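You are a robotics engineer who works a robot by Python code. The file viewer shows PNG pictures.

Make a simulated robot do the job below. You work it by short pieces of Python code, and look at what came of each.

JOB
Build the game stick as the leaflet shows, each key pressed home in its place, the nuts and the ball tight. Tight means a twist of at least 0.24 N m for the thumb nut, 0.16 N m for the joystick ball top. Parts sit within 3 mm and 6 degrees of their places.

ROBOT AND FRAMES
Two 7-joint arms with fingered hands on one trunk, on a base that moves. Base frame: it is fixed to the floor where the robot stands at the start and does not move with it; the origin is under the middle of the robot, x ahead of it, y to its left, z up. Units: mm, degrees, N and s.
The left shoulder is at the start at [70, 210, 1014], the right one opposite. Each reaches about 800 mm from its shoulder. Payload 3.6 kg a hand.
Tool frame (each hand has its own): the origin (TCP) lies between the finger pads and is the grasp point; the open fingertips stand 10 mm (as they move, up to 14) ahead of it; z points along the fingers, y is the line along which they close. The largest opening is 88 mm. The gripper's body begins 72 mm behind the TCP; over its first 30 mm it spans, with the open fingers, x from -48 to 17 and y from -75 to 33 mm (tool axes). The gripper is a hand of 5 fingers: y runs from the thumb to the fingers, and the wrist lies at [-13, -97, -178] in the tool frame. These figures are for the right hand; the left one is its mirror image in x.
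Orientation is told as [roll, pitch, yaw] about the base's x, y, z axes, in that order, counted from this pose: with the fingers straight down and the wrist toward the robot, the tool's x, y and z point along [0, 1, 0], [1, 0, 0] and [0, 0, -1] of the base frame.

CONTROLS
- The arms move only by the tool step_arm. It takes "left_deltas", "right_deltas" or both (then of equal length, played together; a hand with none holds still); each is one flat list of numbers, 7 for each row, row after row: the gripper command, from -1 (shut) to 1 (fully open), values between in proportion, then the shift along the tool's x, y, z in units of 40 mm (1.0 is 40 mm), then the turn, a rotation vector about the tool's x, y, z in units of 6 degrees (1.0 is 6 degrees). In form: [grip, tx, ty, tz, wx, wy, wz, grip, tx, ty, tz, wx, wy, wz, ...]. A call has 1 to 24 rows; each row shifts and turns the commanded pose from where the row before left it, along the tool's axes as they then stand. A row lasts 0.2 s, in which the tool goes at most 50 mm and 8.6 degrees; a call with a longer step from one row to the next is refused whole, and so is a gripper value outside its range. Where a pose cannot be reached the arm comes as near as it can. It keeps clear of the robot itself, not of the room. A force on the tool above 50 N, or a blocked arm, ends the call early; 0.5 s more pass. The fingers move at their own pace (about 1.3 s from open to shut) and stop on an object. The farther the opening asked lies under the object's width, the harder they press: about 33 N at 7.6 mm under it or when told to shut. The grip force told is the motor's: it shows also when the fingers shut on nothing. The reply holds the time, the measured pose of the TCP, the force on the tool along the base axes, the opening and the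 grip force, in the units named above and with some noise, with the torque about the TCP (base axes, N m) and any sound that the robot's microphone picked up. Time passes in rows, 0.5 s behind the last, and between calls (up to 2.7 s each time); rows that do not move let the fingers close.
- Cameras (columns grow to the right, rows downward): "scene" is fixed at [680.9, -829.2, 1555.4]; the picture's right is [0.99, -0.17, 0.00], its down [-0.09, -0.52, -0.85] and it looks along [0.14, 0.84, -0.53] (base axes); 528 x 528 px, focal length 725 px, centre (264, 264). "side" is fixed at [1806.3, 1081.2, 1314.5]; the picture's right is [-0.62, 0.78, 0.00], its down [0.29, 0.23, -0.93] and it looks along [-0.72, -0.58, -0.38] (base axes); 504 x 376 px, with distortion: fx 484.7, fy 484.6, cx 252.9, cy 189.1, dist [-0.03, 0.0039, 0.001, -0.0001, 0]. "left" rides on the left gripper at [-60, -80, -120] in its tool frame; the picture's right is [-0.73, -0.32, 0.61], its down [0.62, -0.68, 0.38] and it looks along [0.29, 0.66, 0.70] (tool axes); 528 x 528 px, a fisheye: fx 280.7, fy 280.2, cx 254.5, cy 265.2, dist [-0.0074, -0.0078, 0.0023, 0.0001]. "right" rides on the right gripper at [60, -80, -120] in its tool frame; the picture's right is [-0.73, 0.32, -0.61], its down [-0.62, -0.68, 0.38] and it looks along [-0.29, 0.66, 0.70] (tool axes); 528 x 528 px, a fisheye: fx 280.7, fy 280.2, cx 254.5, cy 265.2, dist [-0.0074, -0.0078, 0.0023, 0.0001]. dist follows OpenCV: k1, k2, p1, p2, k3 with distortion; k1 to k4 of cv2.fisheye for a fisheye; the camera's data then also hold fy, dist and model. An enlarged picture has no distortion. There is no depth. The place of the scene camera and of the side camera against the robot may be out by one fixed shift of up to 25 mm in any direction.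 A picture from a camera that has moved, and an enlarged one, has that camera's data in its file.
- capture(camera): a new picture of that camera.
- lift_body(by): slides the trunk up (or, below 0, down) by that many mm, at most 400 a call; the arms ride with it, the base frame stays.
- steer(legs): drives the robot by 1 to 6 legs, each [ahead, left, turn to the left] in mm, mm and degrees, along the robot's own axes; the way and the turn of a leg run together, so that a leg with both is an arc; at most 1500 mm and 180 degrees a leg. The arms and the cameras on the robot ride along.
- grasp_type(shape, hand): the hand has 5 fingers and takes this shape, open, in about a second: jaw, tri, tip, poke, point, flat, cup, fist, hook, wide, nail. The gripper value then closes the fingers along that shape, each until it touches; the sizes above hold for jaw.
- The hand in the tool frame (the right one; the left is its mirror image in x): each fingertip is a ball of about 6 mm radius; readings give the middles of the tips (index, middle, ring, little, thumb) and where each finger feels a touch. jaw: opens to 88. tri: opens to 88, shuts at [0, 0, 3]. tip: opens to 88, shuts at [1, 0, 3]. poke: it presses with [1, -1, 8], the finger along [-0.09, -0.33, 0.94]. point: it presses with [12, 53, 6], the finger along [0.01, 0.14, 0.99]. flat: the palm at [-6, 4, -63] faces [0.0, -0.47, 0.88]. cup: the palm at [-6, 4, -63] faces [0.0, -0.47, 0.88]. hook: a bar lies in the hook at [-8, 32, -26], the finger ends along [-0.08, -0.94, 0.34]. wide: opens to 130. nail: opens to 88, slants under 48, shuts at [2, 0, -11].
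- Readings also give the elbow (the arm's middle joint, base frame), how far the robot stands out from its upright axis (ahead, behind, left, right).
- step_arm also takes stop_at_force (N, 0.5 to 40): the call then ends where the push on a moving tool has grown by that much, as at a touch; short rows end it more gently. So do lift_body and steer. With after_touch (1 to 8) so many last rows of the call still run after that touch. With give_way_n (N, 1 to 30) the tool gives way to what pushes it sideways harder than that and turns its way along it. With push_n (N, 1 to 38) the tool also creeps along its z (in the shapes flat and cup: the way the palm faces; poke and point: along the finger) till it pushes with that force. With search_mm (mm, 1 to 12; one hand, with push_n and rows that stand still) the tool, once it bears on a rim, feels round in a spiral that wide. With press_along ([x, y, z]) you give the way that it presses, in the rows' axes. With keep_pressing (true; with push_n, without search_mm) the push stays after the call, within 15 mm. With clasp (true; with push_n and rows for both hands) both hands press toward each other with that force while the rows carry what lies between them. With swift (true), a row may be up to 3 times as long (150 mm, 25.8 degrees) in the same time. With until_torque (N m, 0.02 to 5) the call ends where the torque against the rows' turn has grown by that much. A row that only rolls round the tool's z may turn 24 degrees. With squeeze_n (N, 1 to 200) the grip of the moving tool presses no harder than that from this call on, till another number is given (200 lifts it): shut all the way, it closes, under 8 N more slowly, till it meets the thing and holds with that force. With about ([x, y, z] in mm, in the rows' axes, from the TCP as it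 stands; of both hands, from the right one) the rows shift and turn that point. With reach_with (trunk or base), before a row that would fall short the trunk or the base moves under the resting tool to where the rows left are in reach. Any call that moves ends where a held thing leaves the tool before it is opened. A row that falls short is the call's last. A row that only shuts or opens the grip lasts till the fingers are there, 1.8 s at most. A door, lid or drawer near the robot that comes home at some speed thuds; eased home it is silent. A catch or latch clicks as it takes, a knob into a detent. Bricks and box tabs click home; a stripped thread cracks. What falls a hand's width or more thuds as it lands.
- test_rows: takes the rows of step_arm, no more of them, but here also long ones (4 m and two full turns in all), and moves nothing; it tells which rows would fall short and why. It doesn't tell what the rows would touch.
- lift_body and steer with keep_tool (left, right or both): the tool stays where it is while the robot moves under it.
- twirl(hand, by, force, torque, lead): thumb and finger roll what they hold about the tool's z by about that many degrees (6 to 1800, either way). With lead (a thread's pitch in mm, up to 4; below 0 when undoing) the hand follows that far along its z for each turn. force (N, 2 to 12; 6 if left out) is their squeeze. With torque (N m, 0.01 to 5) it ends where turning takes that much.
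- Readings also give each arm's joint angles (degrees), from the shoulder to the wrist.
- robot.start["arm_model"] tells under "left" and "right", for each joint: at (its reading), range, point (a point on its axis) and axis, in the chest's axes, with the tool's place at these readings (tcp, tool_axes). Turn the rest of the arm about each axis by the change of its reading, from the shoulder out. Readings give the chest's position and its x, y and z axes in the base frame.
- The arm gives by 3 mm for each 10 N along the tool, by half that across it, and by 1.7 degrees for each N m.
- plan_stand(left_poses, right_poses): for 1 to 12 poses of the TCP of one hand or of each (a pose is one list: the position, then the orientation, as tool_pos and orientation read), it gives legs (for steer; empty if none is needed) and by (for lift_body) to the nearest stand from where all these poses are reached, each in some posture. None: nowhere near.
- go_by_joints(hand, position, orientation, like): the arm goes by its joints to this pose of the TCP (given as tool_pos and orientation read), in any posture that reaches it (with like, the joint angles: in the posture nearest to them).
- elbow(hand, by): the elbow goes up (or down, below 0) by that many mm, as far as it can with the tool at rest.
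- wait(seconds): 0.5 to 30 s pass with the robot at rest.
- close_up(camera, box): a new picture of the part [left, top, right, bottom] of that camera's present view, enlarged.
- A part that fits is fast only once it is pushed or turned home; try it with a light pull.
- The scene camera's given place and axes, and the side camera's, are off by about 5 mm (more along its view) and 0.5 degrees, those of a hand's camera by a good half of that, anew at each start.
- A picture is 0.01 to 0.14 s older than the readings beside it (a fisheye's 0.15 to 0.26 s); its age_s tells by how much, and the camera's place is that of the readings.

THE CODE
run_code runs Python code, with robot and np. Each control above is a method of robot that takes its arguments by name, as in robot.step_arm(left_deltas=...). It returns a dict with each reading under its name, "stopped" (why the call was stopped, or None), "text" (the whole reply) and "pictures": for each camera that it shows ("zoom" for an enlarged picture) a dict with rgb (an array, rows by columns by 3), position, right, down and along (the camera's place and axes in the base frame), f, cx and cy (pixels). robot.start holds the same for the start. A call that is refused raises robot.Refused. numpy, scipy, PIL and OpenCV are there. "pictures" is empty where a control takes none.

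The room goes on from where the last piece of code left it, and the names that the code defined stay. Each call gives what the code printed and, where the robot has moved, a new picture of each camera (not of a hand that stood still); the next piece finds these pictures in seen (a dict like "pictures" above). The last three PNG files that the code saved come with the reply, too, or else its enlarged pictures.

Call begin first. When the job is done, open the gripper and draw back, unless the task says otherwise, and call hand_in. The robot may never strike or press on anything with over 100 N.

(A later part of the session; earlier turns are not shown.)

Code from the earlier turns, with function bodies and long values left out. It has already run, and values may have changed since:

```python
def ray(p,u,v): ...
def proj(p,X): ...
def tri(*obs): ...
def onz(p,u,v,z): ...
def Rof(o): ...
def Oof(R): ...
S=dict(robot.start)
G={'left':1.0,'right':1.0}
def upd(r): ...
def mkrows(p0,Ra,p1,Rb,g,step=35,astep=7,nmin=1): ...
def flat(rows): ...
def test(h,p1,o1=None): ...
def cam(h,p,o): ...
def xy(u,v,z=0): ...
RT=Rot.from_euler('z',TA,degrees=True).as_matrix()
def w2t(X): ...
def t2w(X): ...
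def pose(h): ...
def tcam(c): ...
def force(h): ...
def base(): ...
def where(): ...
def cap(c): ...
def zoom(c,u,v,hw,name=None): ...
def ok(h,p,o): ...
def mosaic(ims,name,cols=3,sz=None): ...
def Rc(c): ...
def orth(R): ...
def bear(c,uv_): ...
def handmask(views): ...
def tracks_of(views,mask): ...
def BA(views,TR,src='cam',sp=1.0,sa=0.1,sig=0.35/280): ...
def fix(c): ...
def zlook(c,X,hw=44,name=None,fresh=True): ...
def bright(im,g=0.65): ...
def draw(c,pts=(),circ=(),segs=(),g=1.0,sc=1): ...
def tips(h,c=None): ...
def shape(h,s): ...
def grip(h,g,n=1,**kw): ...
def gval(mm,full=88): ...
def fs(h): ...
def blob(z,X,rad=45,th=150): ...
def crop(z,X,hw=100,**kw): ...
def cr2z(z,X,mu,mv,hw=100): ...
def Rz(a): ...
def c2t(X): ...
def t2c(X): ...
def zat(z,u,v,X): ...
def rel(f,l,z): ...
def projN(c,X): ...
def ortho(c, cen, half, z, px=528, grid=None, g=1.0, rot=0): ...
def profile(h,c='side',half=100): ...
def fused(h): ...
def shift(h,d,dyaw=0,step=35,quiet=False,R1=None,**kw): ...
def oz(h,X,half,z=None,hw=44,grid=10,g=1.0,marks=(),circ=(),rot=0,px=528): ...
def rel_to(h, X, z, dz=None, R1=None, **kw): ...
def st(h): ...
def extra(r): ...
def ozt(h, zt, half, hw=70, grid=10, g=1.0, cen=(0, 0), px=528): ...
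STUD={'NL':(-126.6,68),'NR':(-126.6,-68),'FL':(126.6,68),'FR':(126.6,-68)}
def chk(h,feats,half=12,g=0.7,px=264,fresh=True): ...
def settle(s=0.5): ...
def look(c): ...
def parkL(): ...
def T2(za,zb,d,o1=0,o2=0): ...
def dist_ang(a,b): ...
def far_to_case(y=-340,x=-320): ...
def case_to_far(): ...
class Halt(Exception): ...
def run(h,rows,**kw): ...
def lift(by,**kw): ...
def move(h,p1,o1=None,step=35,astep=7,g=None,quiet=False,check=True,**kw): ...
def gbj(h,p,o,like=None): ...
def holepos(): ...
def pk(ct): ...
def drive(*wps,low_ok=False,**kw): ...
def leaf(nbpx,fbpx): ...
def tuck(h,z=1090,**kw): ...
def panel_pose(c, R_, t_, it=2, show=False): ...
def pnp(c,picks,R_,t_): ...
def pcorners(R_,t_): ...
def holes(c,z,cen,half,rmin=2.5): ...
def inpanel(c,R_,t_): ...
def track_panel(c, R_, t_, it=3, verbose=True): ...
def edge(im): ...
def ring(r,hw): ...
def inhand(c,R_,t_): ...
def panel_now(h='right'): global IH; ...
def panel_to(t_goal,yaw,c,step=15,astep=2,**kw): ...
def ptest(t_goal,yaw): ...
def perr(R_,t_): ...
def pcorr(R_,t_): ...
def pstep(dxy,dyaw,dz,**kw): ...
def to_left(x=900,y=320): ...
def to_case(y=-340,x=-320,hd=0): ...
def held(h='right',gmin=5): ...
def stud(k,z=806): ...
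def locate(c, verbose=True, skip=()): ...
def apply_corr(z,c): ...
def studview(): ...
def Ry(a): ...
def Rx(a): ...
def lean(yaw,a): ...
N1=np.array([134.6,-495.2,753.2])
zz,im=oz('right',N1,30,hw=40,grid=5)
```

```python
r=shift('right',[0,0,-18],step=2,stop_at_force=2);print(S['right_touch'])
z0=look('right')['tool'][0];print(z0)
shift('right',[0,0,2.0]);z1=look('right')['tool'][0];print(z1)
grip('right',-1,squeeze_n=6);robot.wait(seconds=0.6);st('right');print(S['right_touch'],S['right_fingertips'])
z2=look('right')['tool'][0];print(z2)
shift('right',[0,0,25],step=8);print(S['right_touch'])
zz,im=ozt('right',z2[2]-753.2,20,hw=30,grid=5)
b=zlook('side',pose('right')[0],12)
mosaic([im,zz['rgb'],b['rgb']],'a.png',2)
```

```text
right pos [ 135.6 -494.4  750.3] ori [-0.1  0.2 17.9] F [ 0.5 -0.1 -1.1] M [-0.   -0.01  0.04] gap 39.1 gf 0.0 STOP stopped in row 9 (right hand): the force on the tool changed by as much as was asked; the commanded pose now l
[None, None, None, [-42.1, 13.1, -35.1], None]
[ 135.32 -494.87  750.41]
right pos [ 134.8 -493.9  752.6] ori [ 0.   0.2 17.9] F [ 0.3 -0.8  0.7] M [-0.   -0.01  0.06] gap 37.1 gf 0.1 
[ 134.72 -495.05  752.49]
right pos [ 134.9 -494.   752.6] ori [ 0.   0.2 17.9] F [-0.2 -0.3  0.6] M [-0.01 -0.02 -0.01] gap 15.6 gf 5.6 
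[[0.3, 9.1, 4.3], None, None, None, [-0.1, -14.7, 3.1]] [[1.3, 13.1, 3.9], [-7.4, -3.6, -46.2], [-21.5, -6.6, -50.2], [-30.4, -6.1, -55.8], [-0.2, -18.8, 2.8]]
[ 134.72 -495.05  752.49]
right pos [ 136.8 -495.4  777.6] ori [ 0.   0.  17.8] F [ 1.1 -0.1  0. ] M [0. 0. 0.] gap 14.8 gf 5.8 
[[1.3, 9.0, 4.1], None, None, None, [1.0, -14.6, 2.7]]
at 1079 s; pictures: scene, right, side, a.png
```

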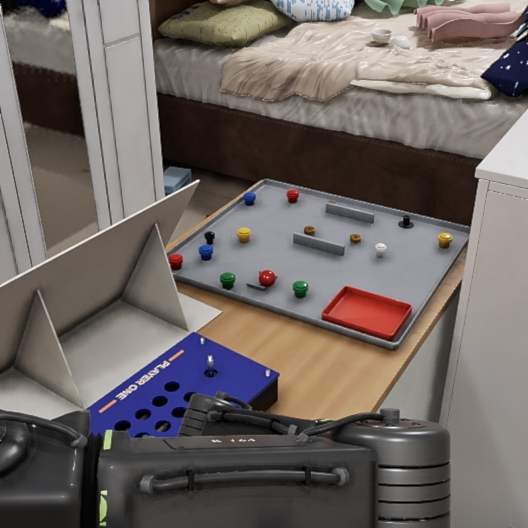

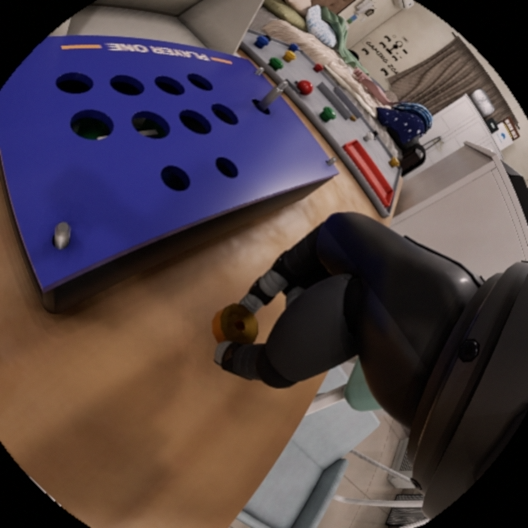

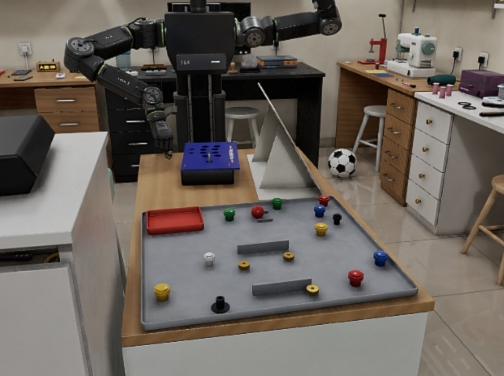

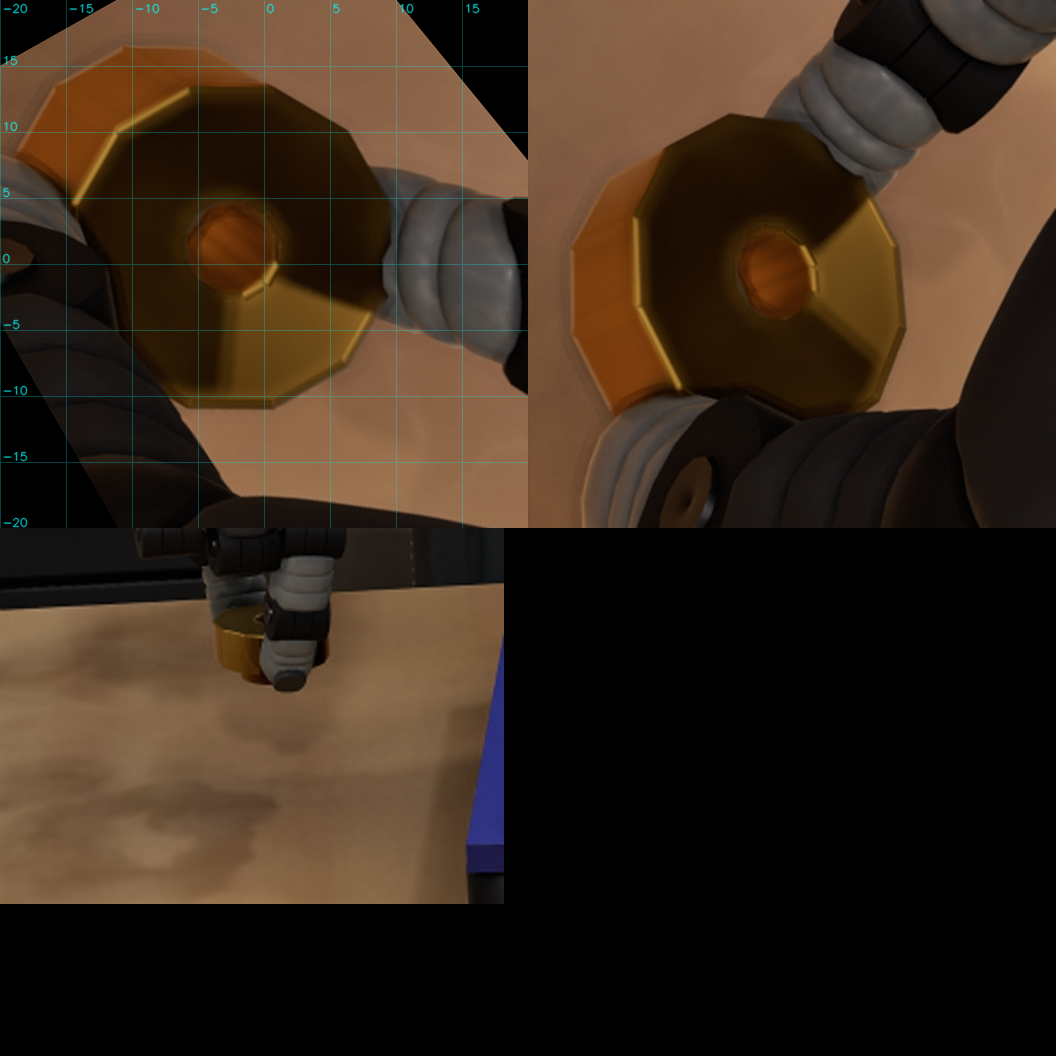

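```python
SO={'NL':(0.9,-0.4),'NR':(0.7,-0.9),'FL':(0.8,-1.1),'FR':(0.6,-1.6)}
def studp(k,z=806.2): return c2t([STUD[k][0]+SO[k][0],STUD[k][1]+SO[k][1],z])
def servo(X,off,R1,n=4,tol=0.35,skip=(),**kw):
    # bring the point off (tool frame) to X in the panel-located frame
    for i in range(n):
        c=locate(look('right'),skip=skip,verbose=False);p,R=c['tool']
        if 'corr' not in c: print('not located');return c
        e=np.array(X)-(p+R@off);print('err',e.round(2),'ori',Oof(R).round(1))
        if np.linalg.norm(e[:2])<tol and abs(e[2])<1.0: return c
        Rb=Rof(R1) if np.ndim(R1)==1 else R1
        rel_to('right',np.array(X)-Rb@off,c,R1=Rb,quiet=True,**kw)
    c=locate(look('right'),skip=skip,verbose=False);p,R=c['tool'];print('end',(np.array(X)-(p+R@off)).round(2));return c
off=np.array([1.3,-2.7,11.6])
shift('right',[0,0,62],step=20)
move('right',studp('NR',835)+[2,0,0],[0,0,30],step=20)
c=servo(studp('NR',822),off,[0,0,30])
zz=apply_corr(zlook('right',studp('NR'),30,fresh=False),c)
im=ortho(zz,studp('NR'),15,806.2,px=528,grid=5);print(studp('NR'))
z2,im2=ozt('right',-0.7,20,hw=30,grid=5)
b=zlook('side',studp('NR',815),10)
mosaic([im,im2,b['rgb']],'a.png',2)
```

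```text
right pos [ 134.7 -496.1  839.3] ori [ 0.1  0.1 17.9] F [-0.5  0.1 -0.4] M [ 0.01 -0.    0.03] gap 14.8 gf 5.9 
right pos [  79.8 -417.   833.1] ori [-0.1  0.  30.2] F [ 0.9  1.5 -0.2] M [-0.02 -0.01 -0.03] gap 14.8 gf 5.7 
err [-1.19 -1.65  0.72] ori [-0.  -0.1 30.2]
err [ 1.19  0.16 -0.39] ori [-0.  -0.1 30.2]
err [-0.29  0.11 -0.32] ori [-0.   0.5 29.7]
[  76.11 -418.76  806.2 ]
at 1085 s; pictures: scene, right, side, a.png
```

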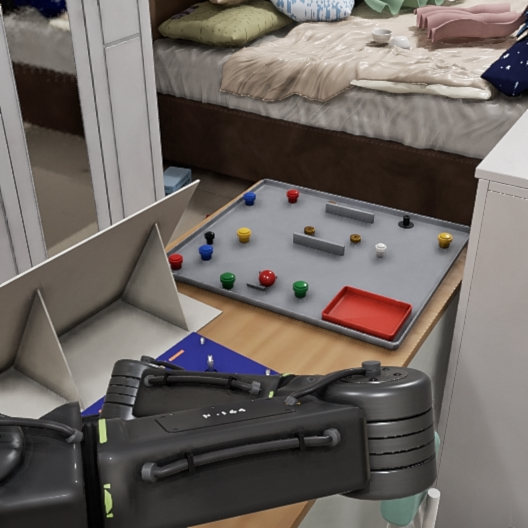

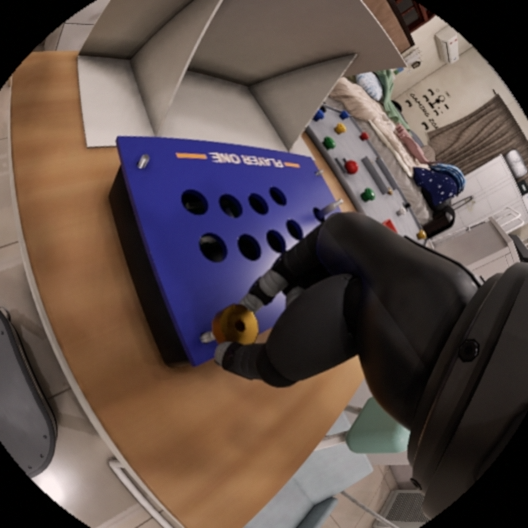

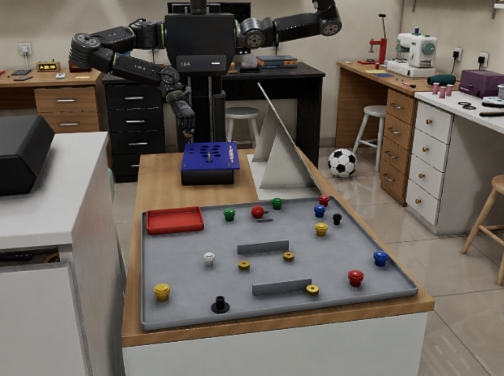

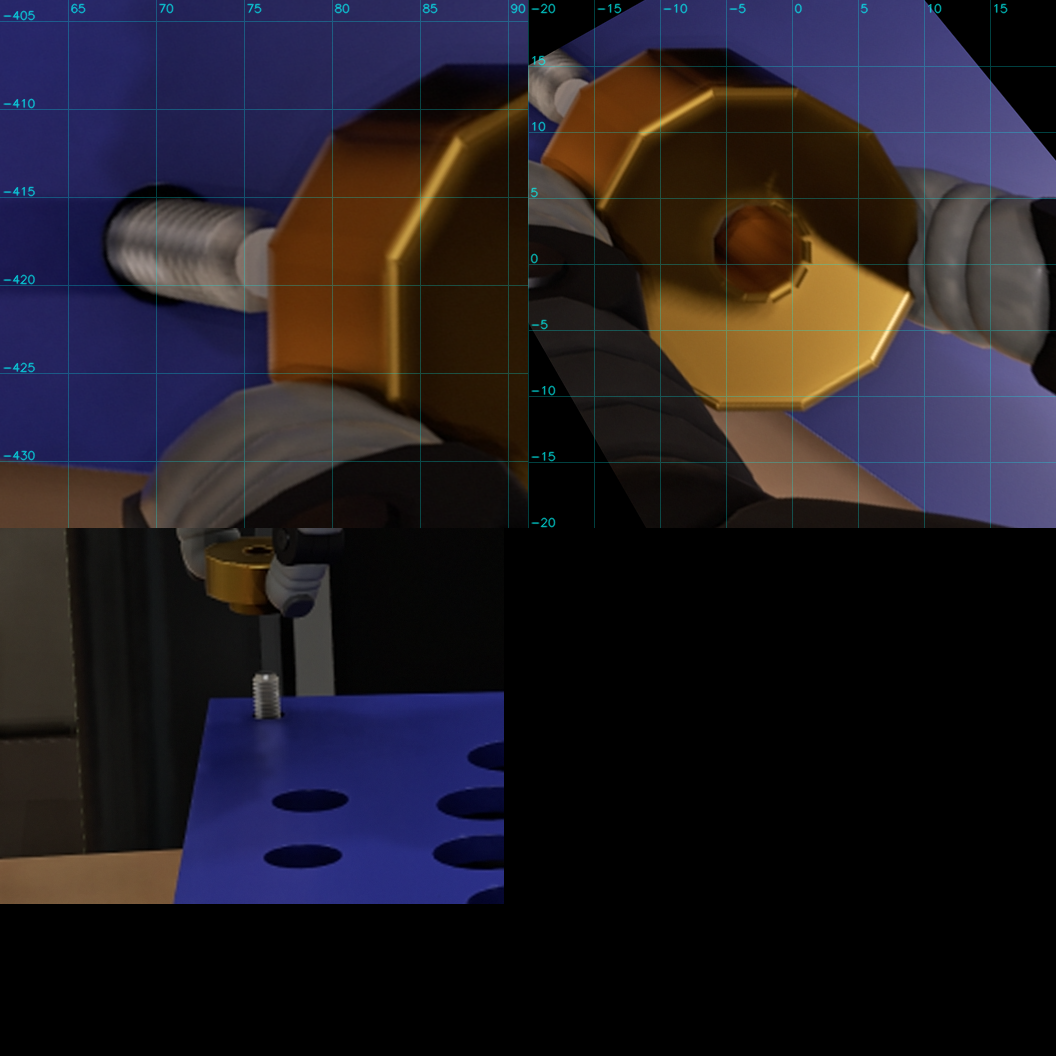

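```python
X=studp('NR',808)+[0.2,0,0]
c=servo(X,off,[0,0,30],stop_at_force=2)
b0=zlook('side',studp('NR',812),10)
r=shift('right',[0,0,-8],step=1,stop_at_force=1.5)
c=locate(look('right'));p,R=c['tool'];print('nut bottom',(p+R@off).round(2),S['right_mean force'],S['right_touch'])
z2,im2=ozt('right',-0.7,20,hw=30,grid=5)
b=zlook('side',studp('NR',812),10)
mosaic([im2,b0['rgb'],b['rgb']],'a.png',2)
```

```text
err [  0.21   0.41 -14.43] ori [-0.   0.5 29.7]
err [1.   0.46 0.88] ori [-0.   0.  30.2]
err [ 0.4  -0.21 -0.33] ori [-0.  -0.  30.1]
err [-1.34  0.14 -0.85] ori [-0.1 -0.2 29.8]
end [-0.1  -0.8   0.73]
right pos [  79.4 -416.9  812.5] ori [ 0.  -0.3 29.9] F [-0.5 -1.4 -1.7] M [ 0.02  0.01 -0.01] gap 15.0 gf 6.1 STOP stopped in row 8 (right hand): the force on the tool changed by as much as was asked; the commanded pose now l
locate [ 0.56 -0.64  0.39 -0.06  0.06 -0.15] 7 med 0.08
nut bottom [  76.32 -418.12  800.7 ] [0.19, -0.69, -1.22] [[-0.1, 9.1, 4.4], None, None, None, [1.0, -14.7, 2.5]]
at 1093 s; pictures: scene, right, side, a.png
```

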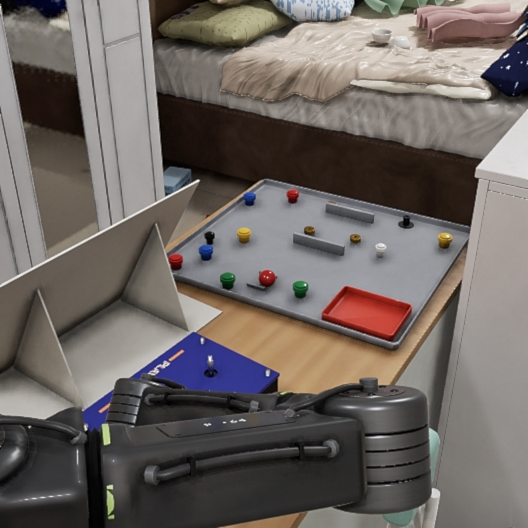

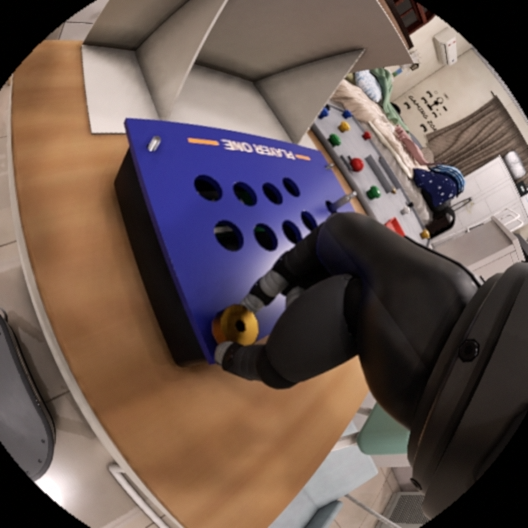

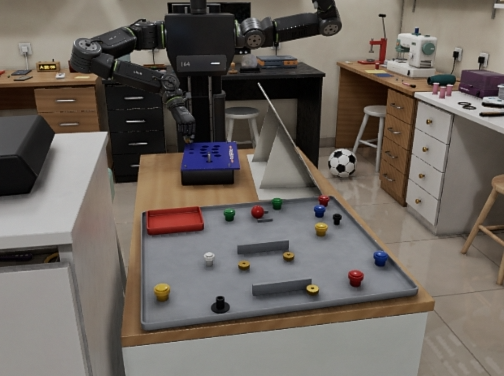

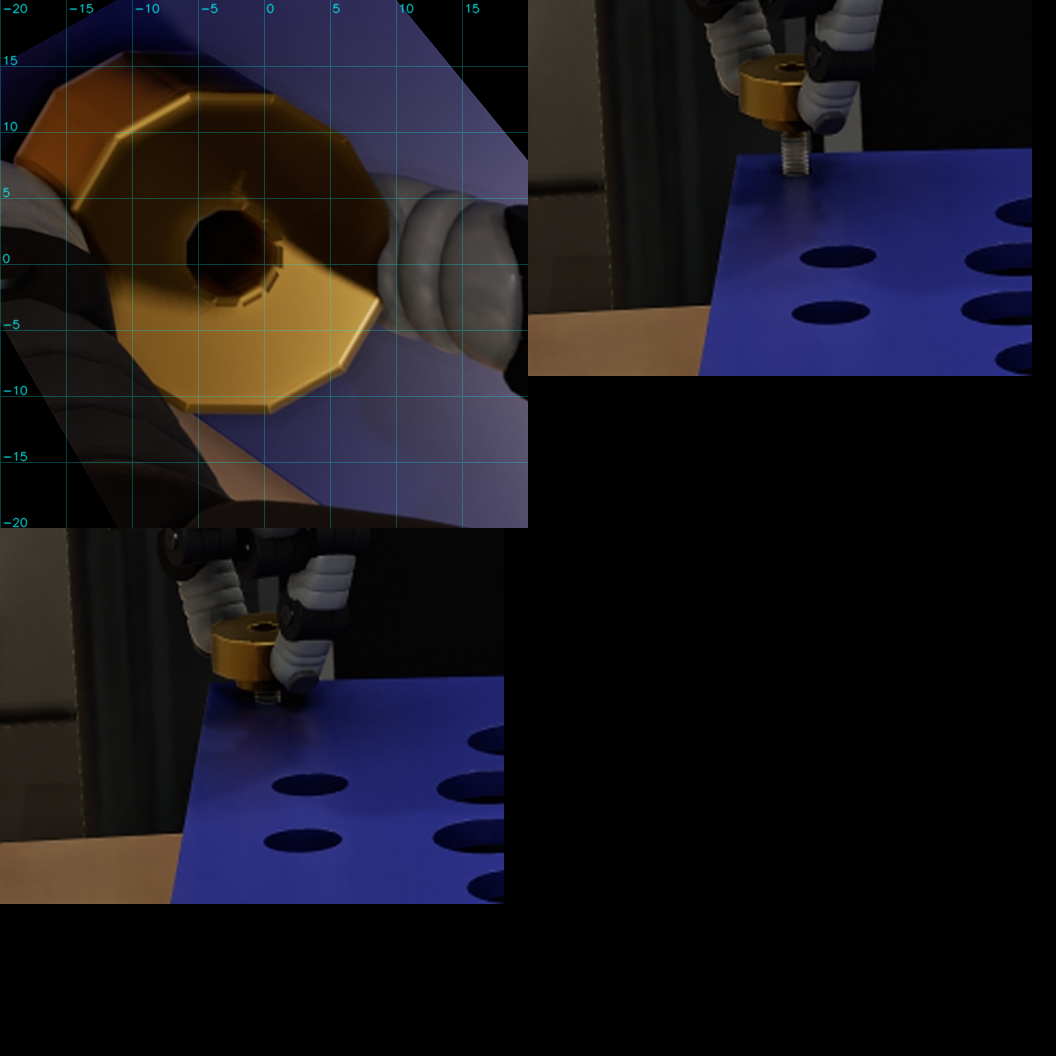

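```python
def nb(off,skip=()):
    c=locate(look('right'),verbose=False,skip=skip);p,R=c['tool'];print('pt',(p+R@off).round(2),'F',(RT.T@np.array(S['right_mean force'])).round(2),'M',S['right_moment'],'gap',S['right_finger_gap'],S['right_touch'][0],S['right_touch'][4]);return c
upd(robot.wait(seconds=1));print(S['right_mean force'])
r=shift('right',[0,-0.3,-3],step=0.5,stop_at_force=2)
c=nb(off)
z2,im2=ozt('right',-0.7,20,hw=30,grid=5)
b=zlook('side',studp('NR',812),8)
mosaic([im2,b['rgb']],'a.png',2)
```

```text
[0.38, -0.94, -1.74]
right pos [  78.6 -418.   812.1] ori [ 0.  -0.3 29.9] F [ 0.3 -0.5 -0.7] M [ 0.01 -0.04  0.03] gap 15.9 gf 6.6 STOP stopped in row 6 (right hand): the force on the tool changed by as much as was asked; the commanded pose now l
pt [  76.06 -417.93  799.72] F [-0.15 -0.6  -0.2 ] M [0.0, 0.0, -0.05] gap 15.9 [0.6, 8.6, 4.2] [1.0, -14.6, 2.1]
at 1096 s; pictures: scene, side, a.png
```

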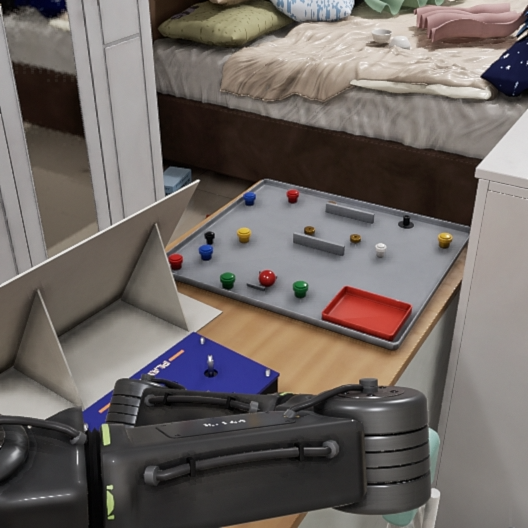

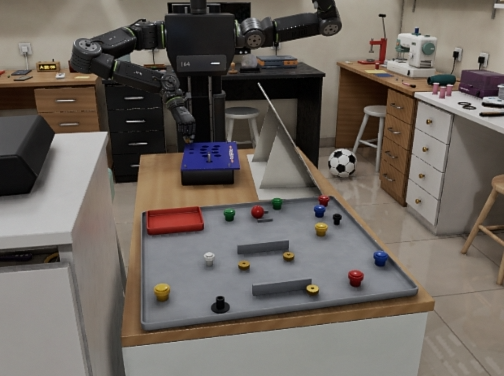

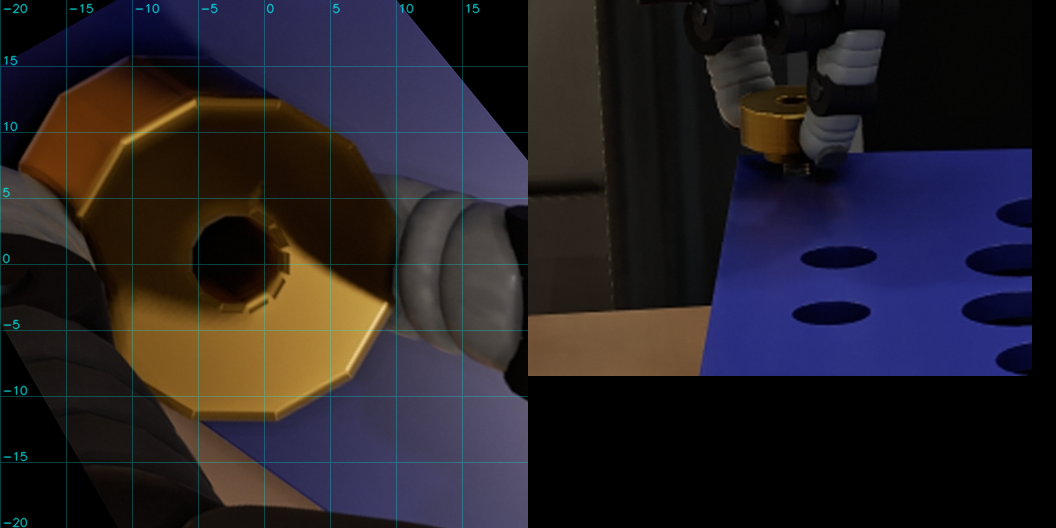

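```python
def tw(by,**kw):
    r=upd(robot.twirl(hand='right',by=by,**kw));G['right']=gval(S['right_finger_gap'])
    print([l for l in r['text'].split('\n') if 'twirl' in l or 'roll' in l or 'stroke' in l or 'sound' in l or 'heard' in l],r['stopped']);st('right');return r
r=tw(360,lead=1,force=6,torque=0.1);print(r['text'])
c=nb(off)
z2,im2=ozt('right',-0.7,20,hw=30,grid=5)
b=zlook('side',studp('NR',812),8)
mosaic([im2,b['rgb']],'a.png',2)
```

```text
['fingers rolled: 360.0', 'strokes: 10'] None
right pos [  78.2 -416.9  810.2] ori [ 0.   0.3 29.9] F [ 0.4  0.  -0.2] M [ 0.    0.   -0.05] gap 24.4 gf 0.0 
t: 1116.7
left_tool_pos: [377.6, 217.0, 1290.0]
left_orientation: [-0.3, -40.2, 58.4]
left_contact_force: [0.1, -0.4, 0.5]
left_moment: [0.03, 0.02, 0.02]
left_finger_gap: 85.6
left_gripper_force: 0.1
left_shape: tri
left_fingertips: [[-8.6, 49.0, 2.1], [7.3, 49.1, 3.0], [21.5, -5.2, -46.5], [31.1, -7.0, -51.9], [0.2, -49.4, 1.0]]
left_joint angles: [152.7, 83.9, -107.4, 124.2, 62.2, -72.2, 50.1]
left_elbow: [30.1, 39.5, 1195.3]
right_tool_pos: [656.2, -132.8, 810.2]
right_orientation: [0.0, 0.3, 78.7]
right_contact_force: [0.2, 0.3, -0.2]
right_moment: [0.0, 0.0, -0.05]
right_finger_gap: 24.4
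right_gripper_force: 0.0
right_shape: tip
right_fingertips: [[8.9, 15.9, 4.1], [-7.3, -1.7, -44.0], [-20.8, -5.4, -48.8], [-30.8, -5.8, -55.4], [-7.6, -20.4, 2.4]]
right_joint angles: [81.9, 43.5, -116.7, 130.5, 24.4, -58.0, 80.2]
right_elbow: [841.2, -421.8, 1099.1]
trunk travel left (down, up): [-682.0, 258.0]
robot x, y, heading: [338.6, -378.7, 48.1]
stands out: [519.0, 267.0, 580.0, 474.0]
chest position: [339.9, -377.0, 1146.7]
chest axes: [[0.6672, 0.7448, -0.002], [-0.7448, 0.6672, -0.0008], [0.0008, 0.002, 1.0]]
stops so far: 4, the hardest at 60 N
fingers rolled: 360.0
strokes: 10
pt [  76.32 -417.99  798.88] F [ 0.06 -0.15 -0.2 ] M [-0.02, 0.01, 0.0] gap 30.3 None [0.0, -16.2, 1.9]
at 1117 s; pictures: scene, right, side, a.png
```

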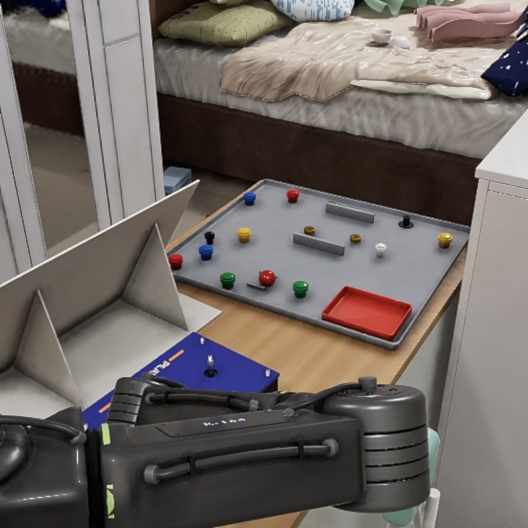

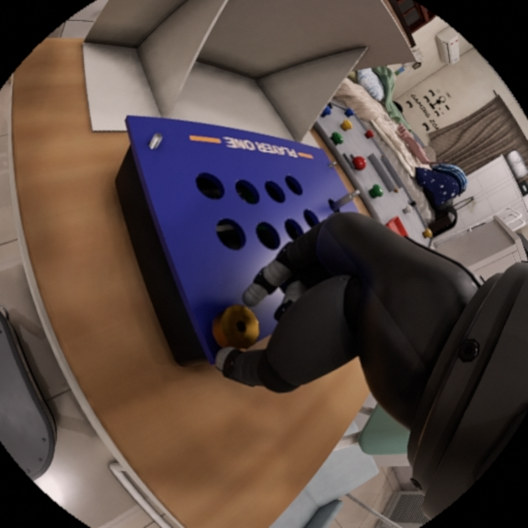

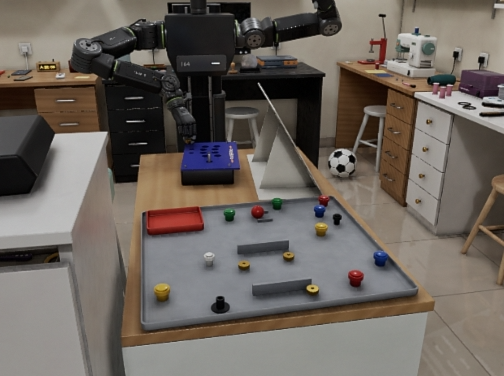

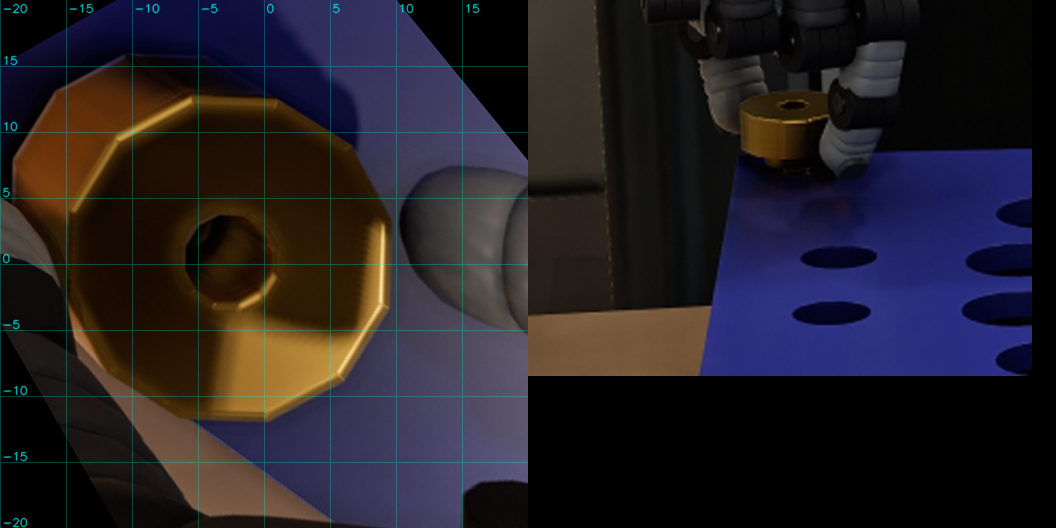

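```python
def tw(by,**kw):
    r=upd(robot.twirl(hand='right',by=by,**kw));L=r['text'].split('\n')
    i=[j for j,l in enumerate(L) if l.startswith('stops so far')]
    print(L[i[0]+1:] if i else L[-4:],r['stopped']);settle();G['right']=gval(S['right_finger_gap']);st('right');return r
r=tw(1080,lead=1,force=6,torque=0.1)
c=nb(off)
z2,im2=ozt('right',-0.7,20,hw=30,grid=5)
b=zlook('side',studp('NR',812),8)
mosaic([im2,b['rgb']],'a.png',2)
```

```text
['fingers rolled: 953.0', 'strokes: 26', 'stopped: the twist at the wrist rose to the torque asked for'] the twist at the wrist rose to the torque asked for
right pos [  80.1 -417.1  806.9] ori [ 0.6  0.1 -7.1] F [-1.8  1.4  1.3] M [ 0.02 -0.04  0.01] gap 24.6 gf 0.0 STOP the twist at the wrist rose to the torque asked for
pt [  78.69 -415.77  794.66] F [-1.34 -0.11  0.59] M [0.04, -0.01, 0.01] gap 24.6 [1.8, 18.5, 10.5] [-2.3, -18.1, 1.6]
at 1186 s; pictures: scene, right, side, a.png
```

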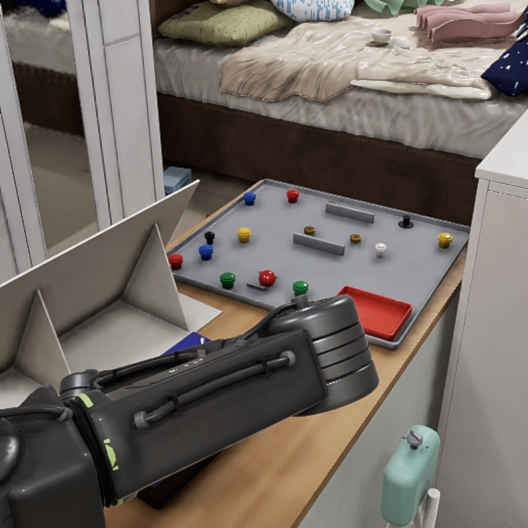

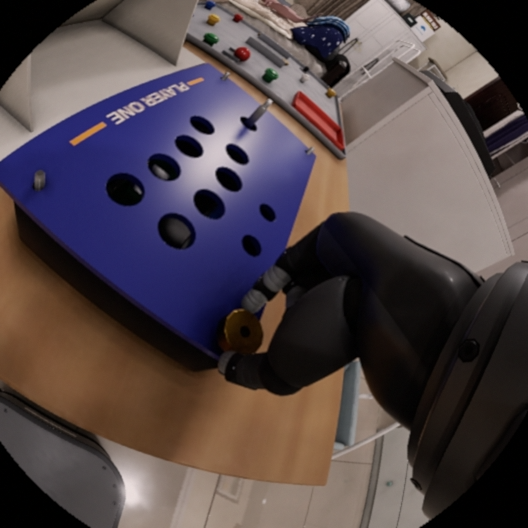

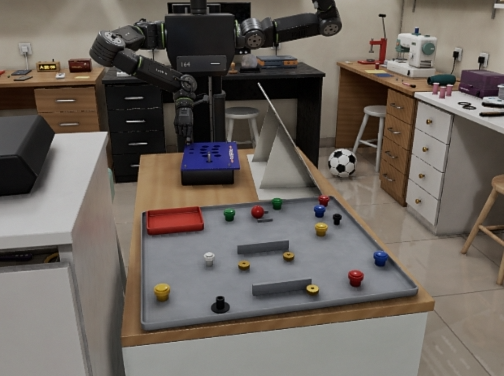

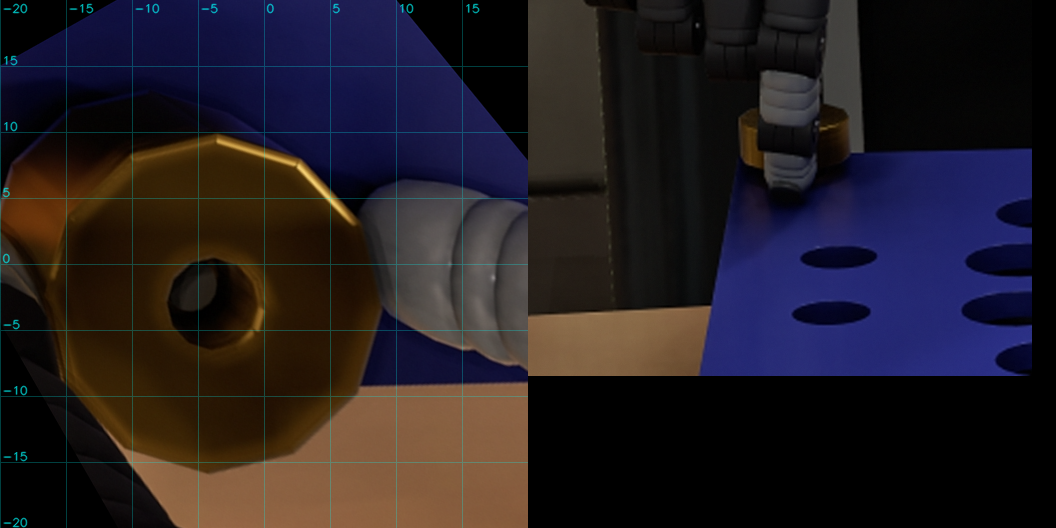

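```python
def Mz(n=4):
    v=[]
    for i in range(n):
        upd(robot.wait(seconds=0.5));v.append(np.r_[S['right_moment'],S['right_mean force']])
    v=np.mean(v,0);return np.r_[RT.T@v[:3],RT.T@v[3:]]
grip('right',gval(38))
shift('right',[0,0,2],quiet=True)
X=studp('NR',807.9)+[0.1,0.3,0]
c=servo(X,np.array([0.3,-1.0,0]),[0,0,38],tol=0.5,n=3)
z2,im2=ozt('right',-0.7,20,hw=30,grid=5)
m0=Mz();print(m0.round(3))
grip('right',-1,squeeze_n=20);m1=Mz();print(m1.round(3));st('right');print(S['right_touch'])
z2,im3=ozt('right',-0.7,20,hw=30,grid=5)
b=zlook('side',studp('NR',812),8)
mosaic([im2,im3,b['rgb']],'a.png',2)
```

```text
err [-3.29 -1.38  0.22] ori [ 0.4  0.2 -7.2]
err [-0.17  0.96  0.63] ori [ 0.1 -0.2 37.9]
err [ 1.12  0.4  -0.12] ori [ 0.1  0.3 37.9]
end [-0.74 -0.96 -0.45]
[-0.01  0.01 -0.   -0.27  0.03  0.1 ]
[-0.02 -0.01 -0.01 -1.36  0.05  0.06]
right pos [  76.7 -416.9  808.3] ori [ 0.   0.  38.5] F [-0.9 -0.3 -0.3] M [-0.01  0.01 -0.01] gap 17.0 gf 19.7 
[[0.3, 10.0, 3.3], None, None, None, [1.5, -13.9, 2.2]]
at 1200 s; pictures: scene, right, side, a.png
```

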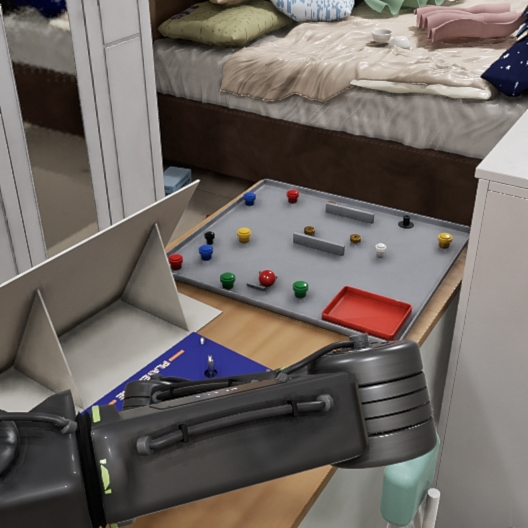

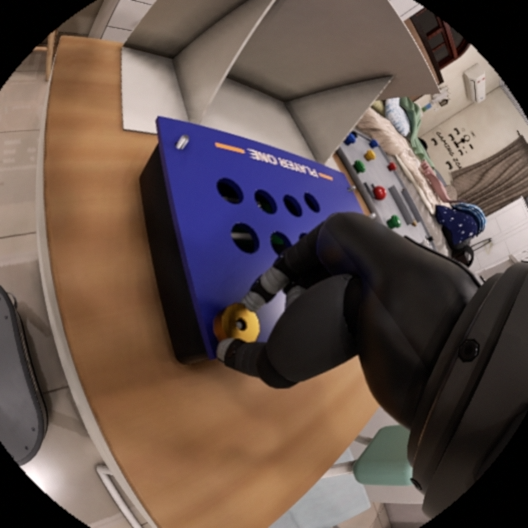

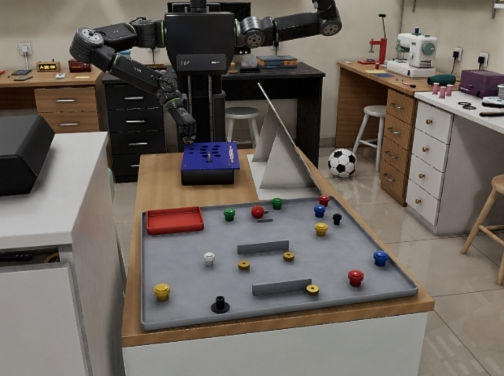

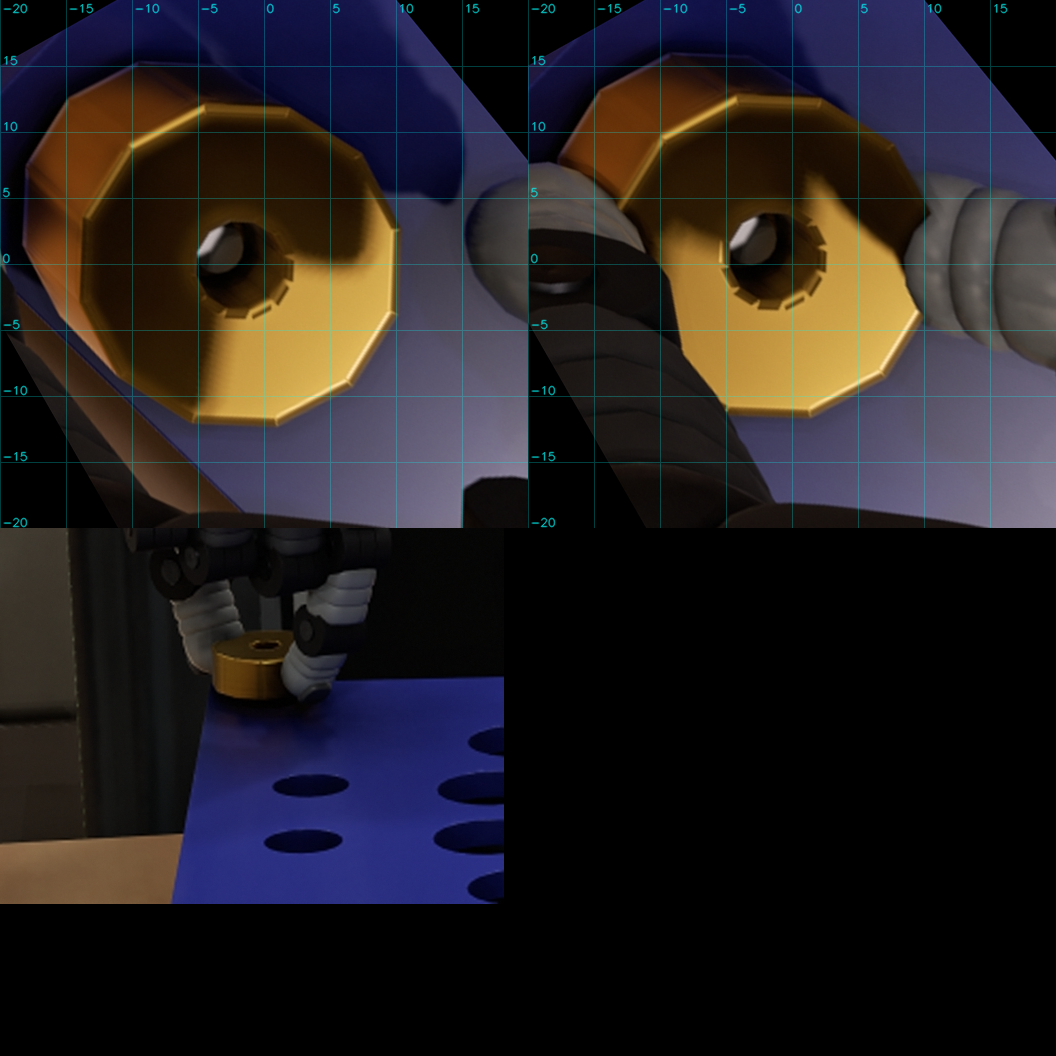

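```python
def turn(deg,about=(0.8,-1.8,0),n=2,**kw):
    r=upd(robot.step_arm(right_deltas=[G['right'],0,0,0,0,0,deg/6/n]*n,about=list(about),**kw))
    ex=[l for l in r['text'].split('\n') if 'sound' in l or 'heard' in l or 'crack' in l or 'click' in l]
    if ex or r['stopped']: print(ex,r['stopped'])
    return r
for i in range(8):
    turn(5);m=Mz(3);print(i,Oof(pose('right')[1]).round(1),m.round(3),S['right_finger_gap'],S['right_gripper_force'],S['right_touch'][0],S['right_touch'][4])
    if abs(m[2])>0.28 or S['stopped']: break
c=nb(np.array([0.8,-1.8,0]))
z2,im3=ozt('right',-0.7,20,hw=30,grid=5)
mosaic([im3],'a.png',1)
```

```text
0 [-0.1  0.  33.4] [ 0.01 -0.01  0.03 -1.15  0.03  1.2 ] 16.9 20.0 [1.1, 9.8, 3.4] [-0.1, -14.6, 2.0]
1 [-0.1  0.1 28.4] [ 0.01  0.02  0.1  -0.57 -0.03  1.52] 16.5 19.9 [-0.1, 11.4, 3.0] [1.5, -13.7, 1.8]
2 [-0.1 -0.2 23.7] [ 0.   -0.    0.16  0.86 -2.2   1.5 ] 16.4 19.9 [-1.1, 11.6, 3.1] [0.7, -14.0, 2.0]
3 [ 0.  -0.1 18.6] [ 0.02 -0.01  0.17 -1.78 -2.17  1.63] 16.4 19.7 [-0.1, 11.5, 3.1] [0.9, -13.7, 1.6]
4 [-0.   0.1 13.7] [ 0.02 -0.01  0.16 -0.42 -1.04  1.3 ] 16.5 19.7 [0.3, 11.3, 2.9] [0.2, -13.4, 1.9]
5 [ 0.  -0.3  8.7] [ 0.01 -0.    0.18 -1.37 -1.18  1.28] 16.4 20.0 [-0.3, 10.6, 3.1] [0.4, -14.0, 1.5]
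6 [ 0.2 -0.2  3.8] [-0.    0.    0.19 -1.78  0.56  1.39] 16.4 19.9 [-0.3, 10.9, 3.3] [1.9, -14.2, 2.1]
7 [ 0.   0.  -1.7] [-0.02 -0.    0.11 -4.87 -6.21  1.76] 15.6 20.1 [1.3, 9.4, 3.1] [3.2, -14.0, 1.6]
pt [  74.89 -420.62  808.  ] F [-4.55 -5.71  1.68] M [0.02, 0.0, 0.05] gap 15.6 [1.5, 9.7, 3.3] [1.9, -13.5, 2.1]
at 1220 s; pictures: scene, right, side, a.png
```

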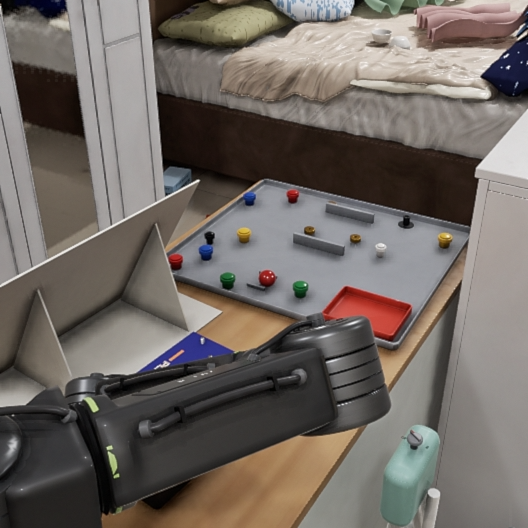

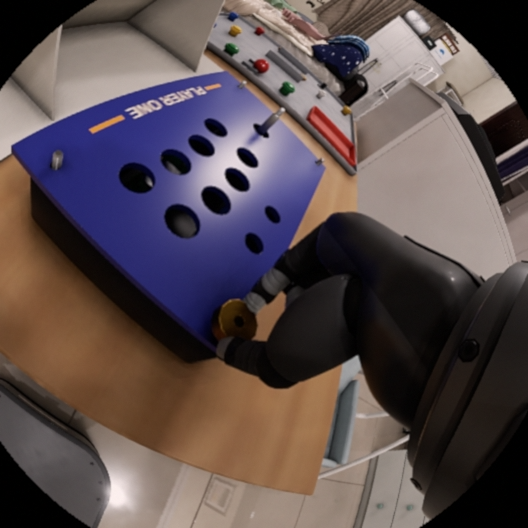

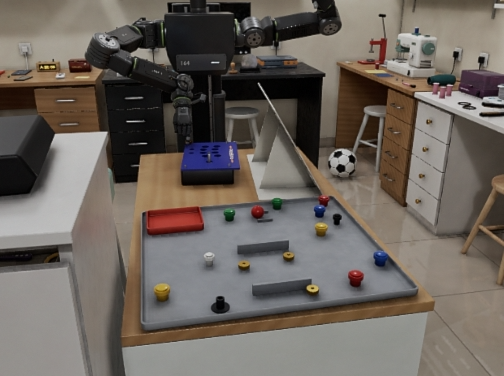

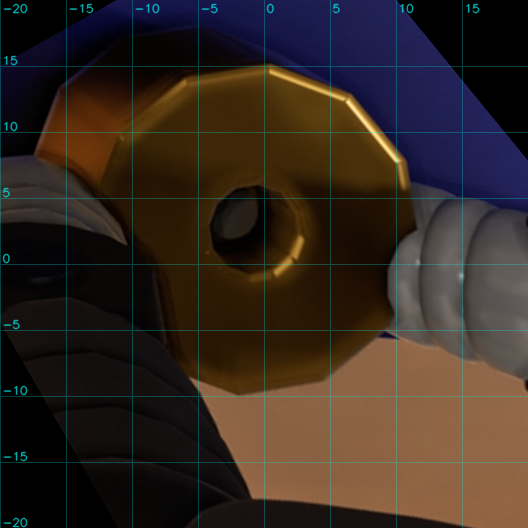

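```python
grip('right',gval(40))
c=locate(look('right'));print(Oof(c['tool'][1]))
z2,im2=ozt('right',-0.7,20,hw=30,grid=5)
b=zlook('side',studp('NR',812),8)
mosaic([im2,b['rgb']],'a.png',2)
```

```text
locate [ 0.6  -1.15  0.26 -0.16  0.09 -0.09] 11 med 0.11
[-0.08  0.04 -1.8 ]
at 1223 s; pictures: scene, right, side, a.png
```

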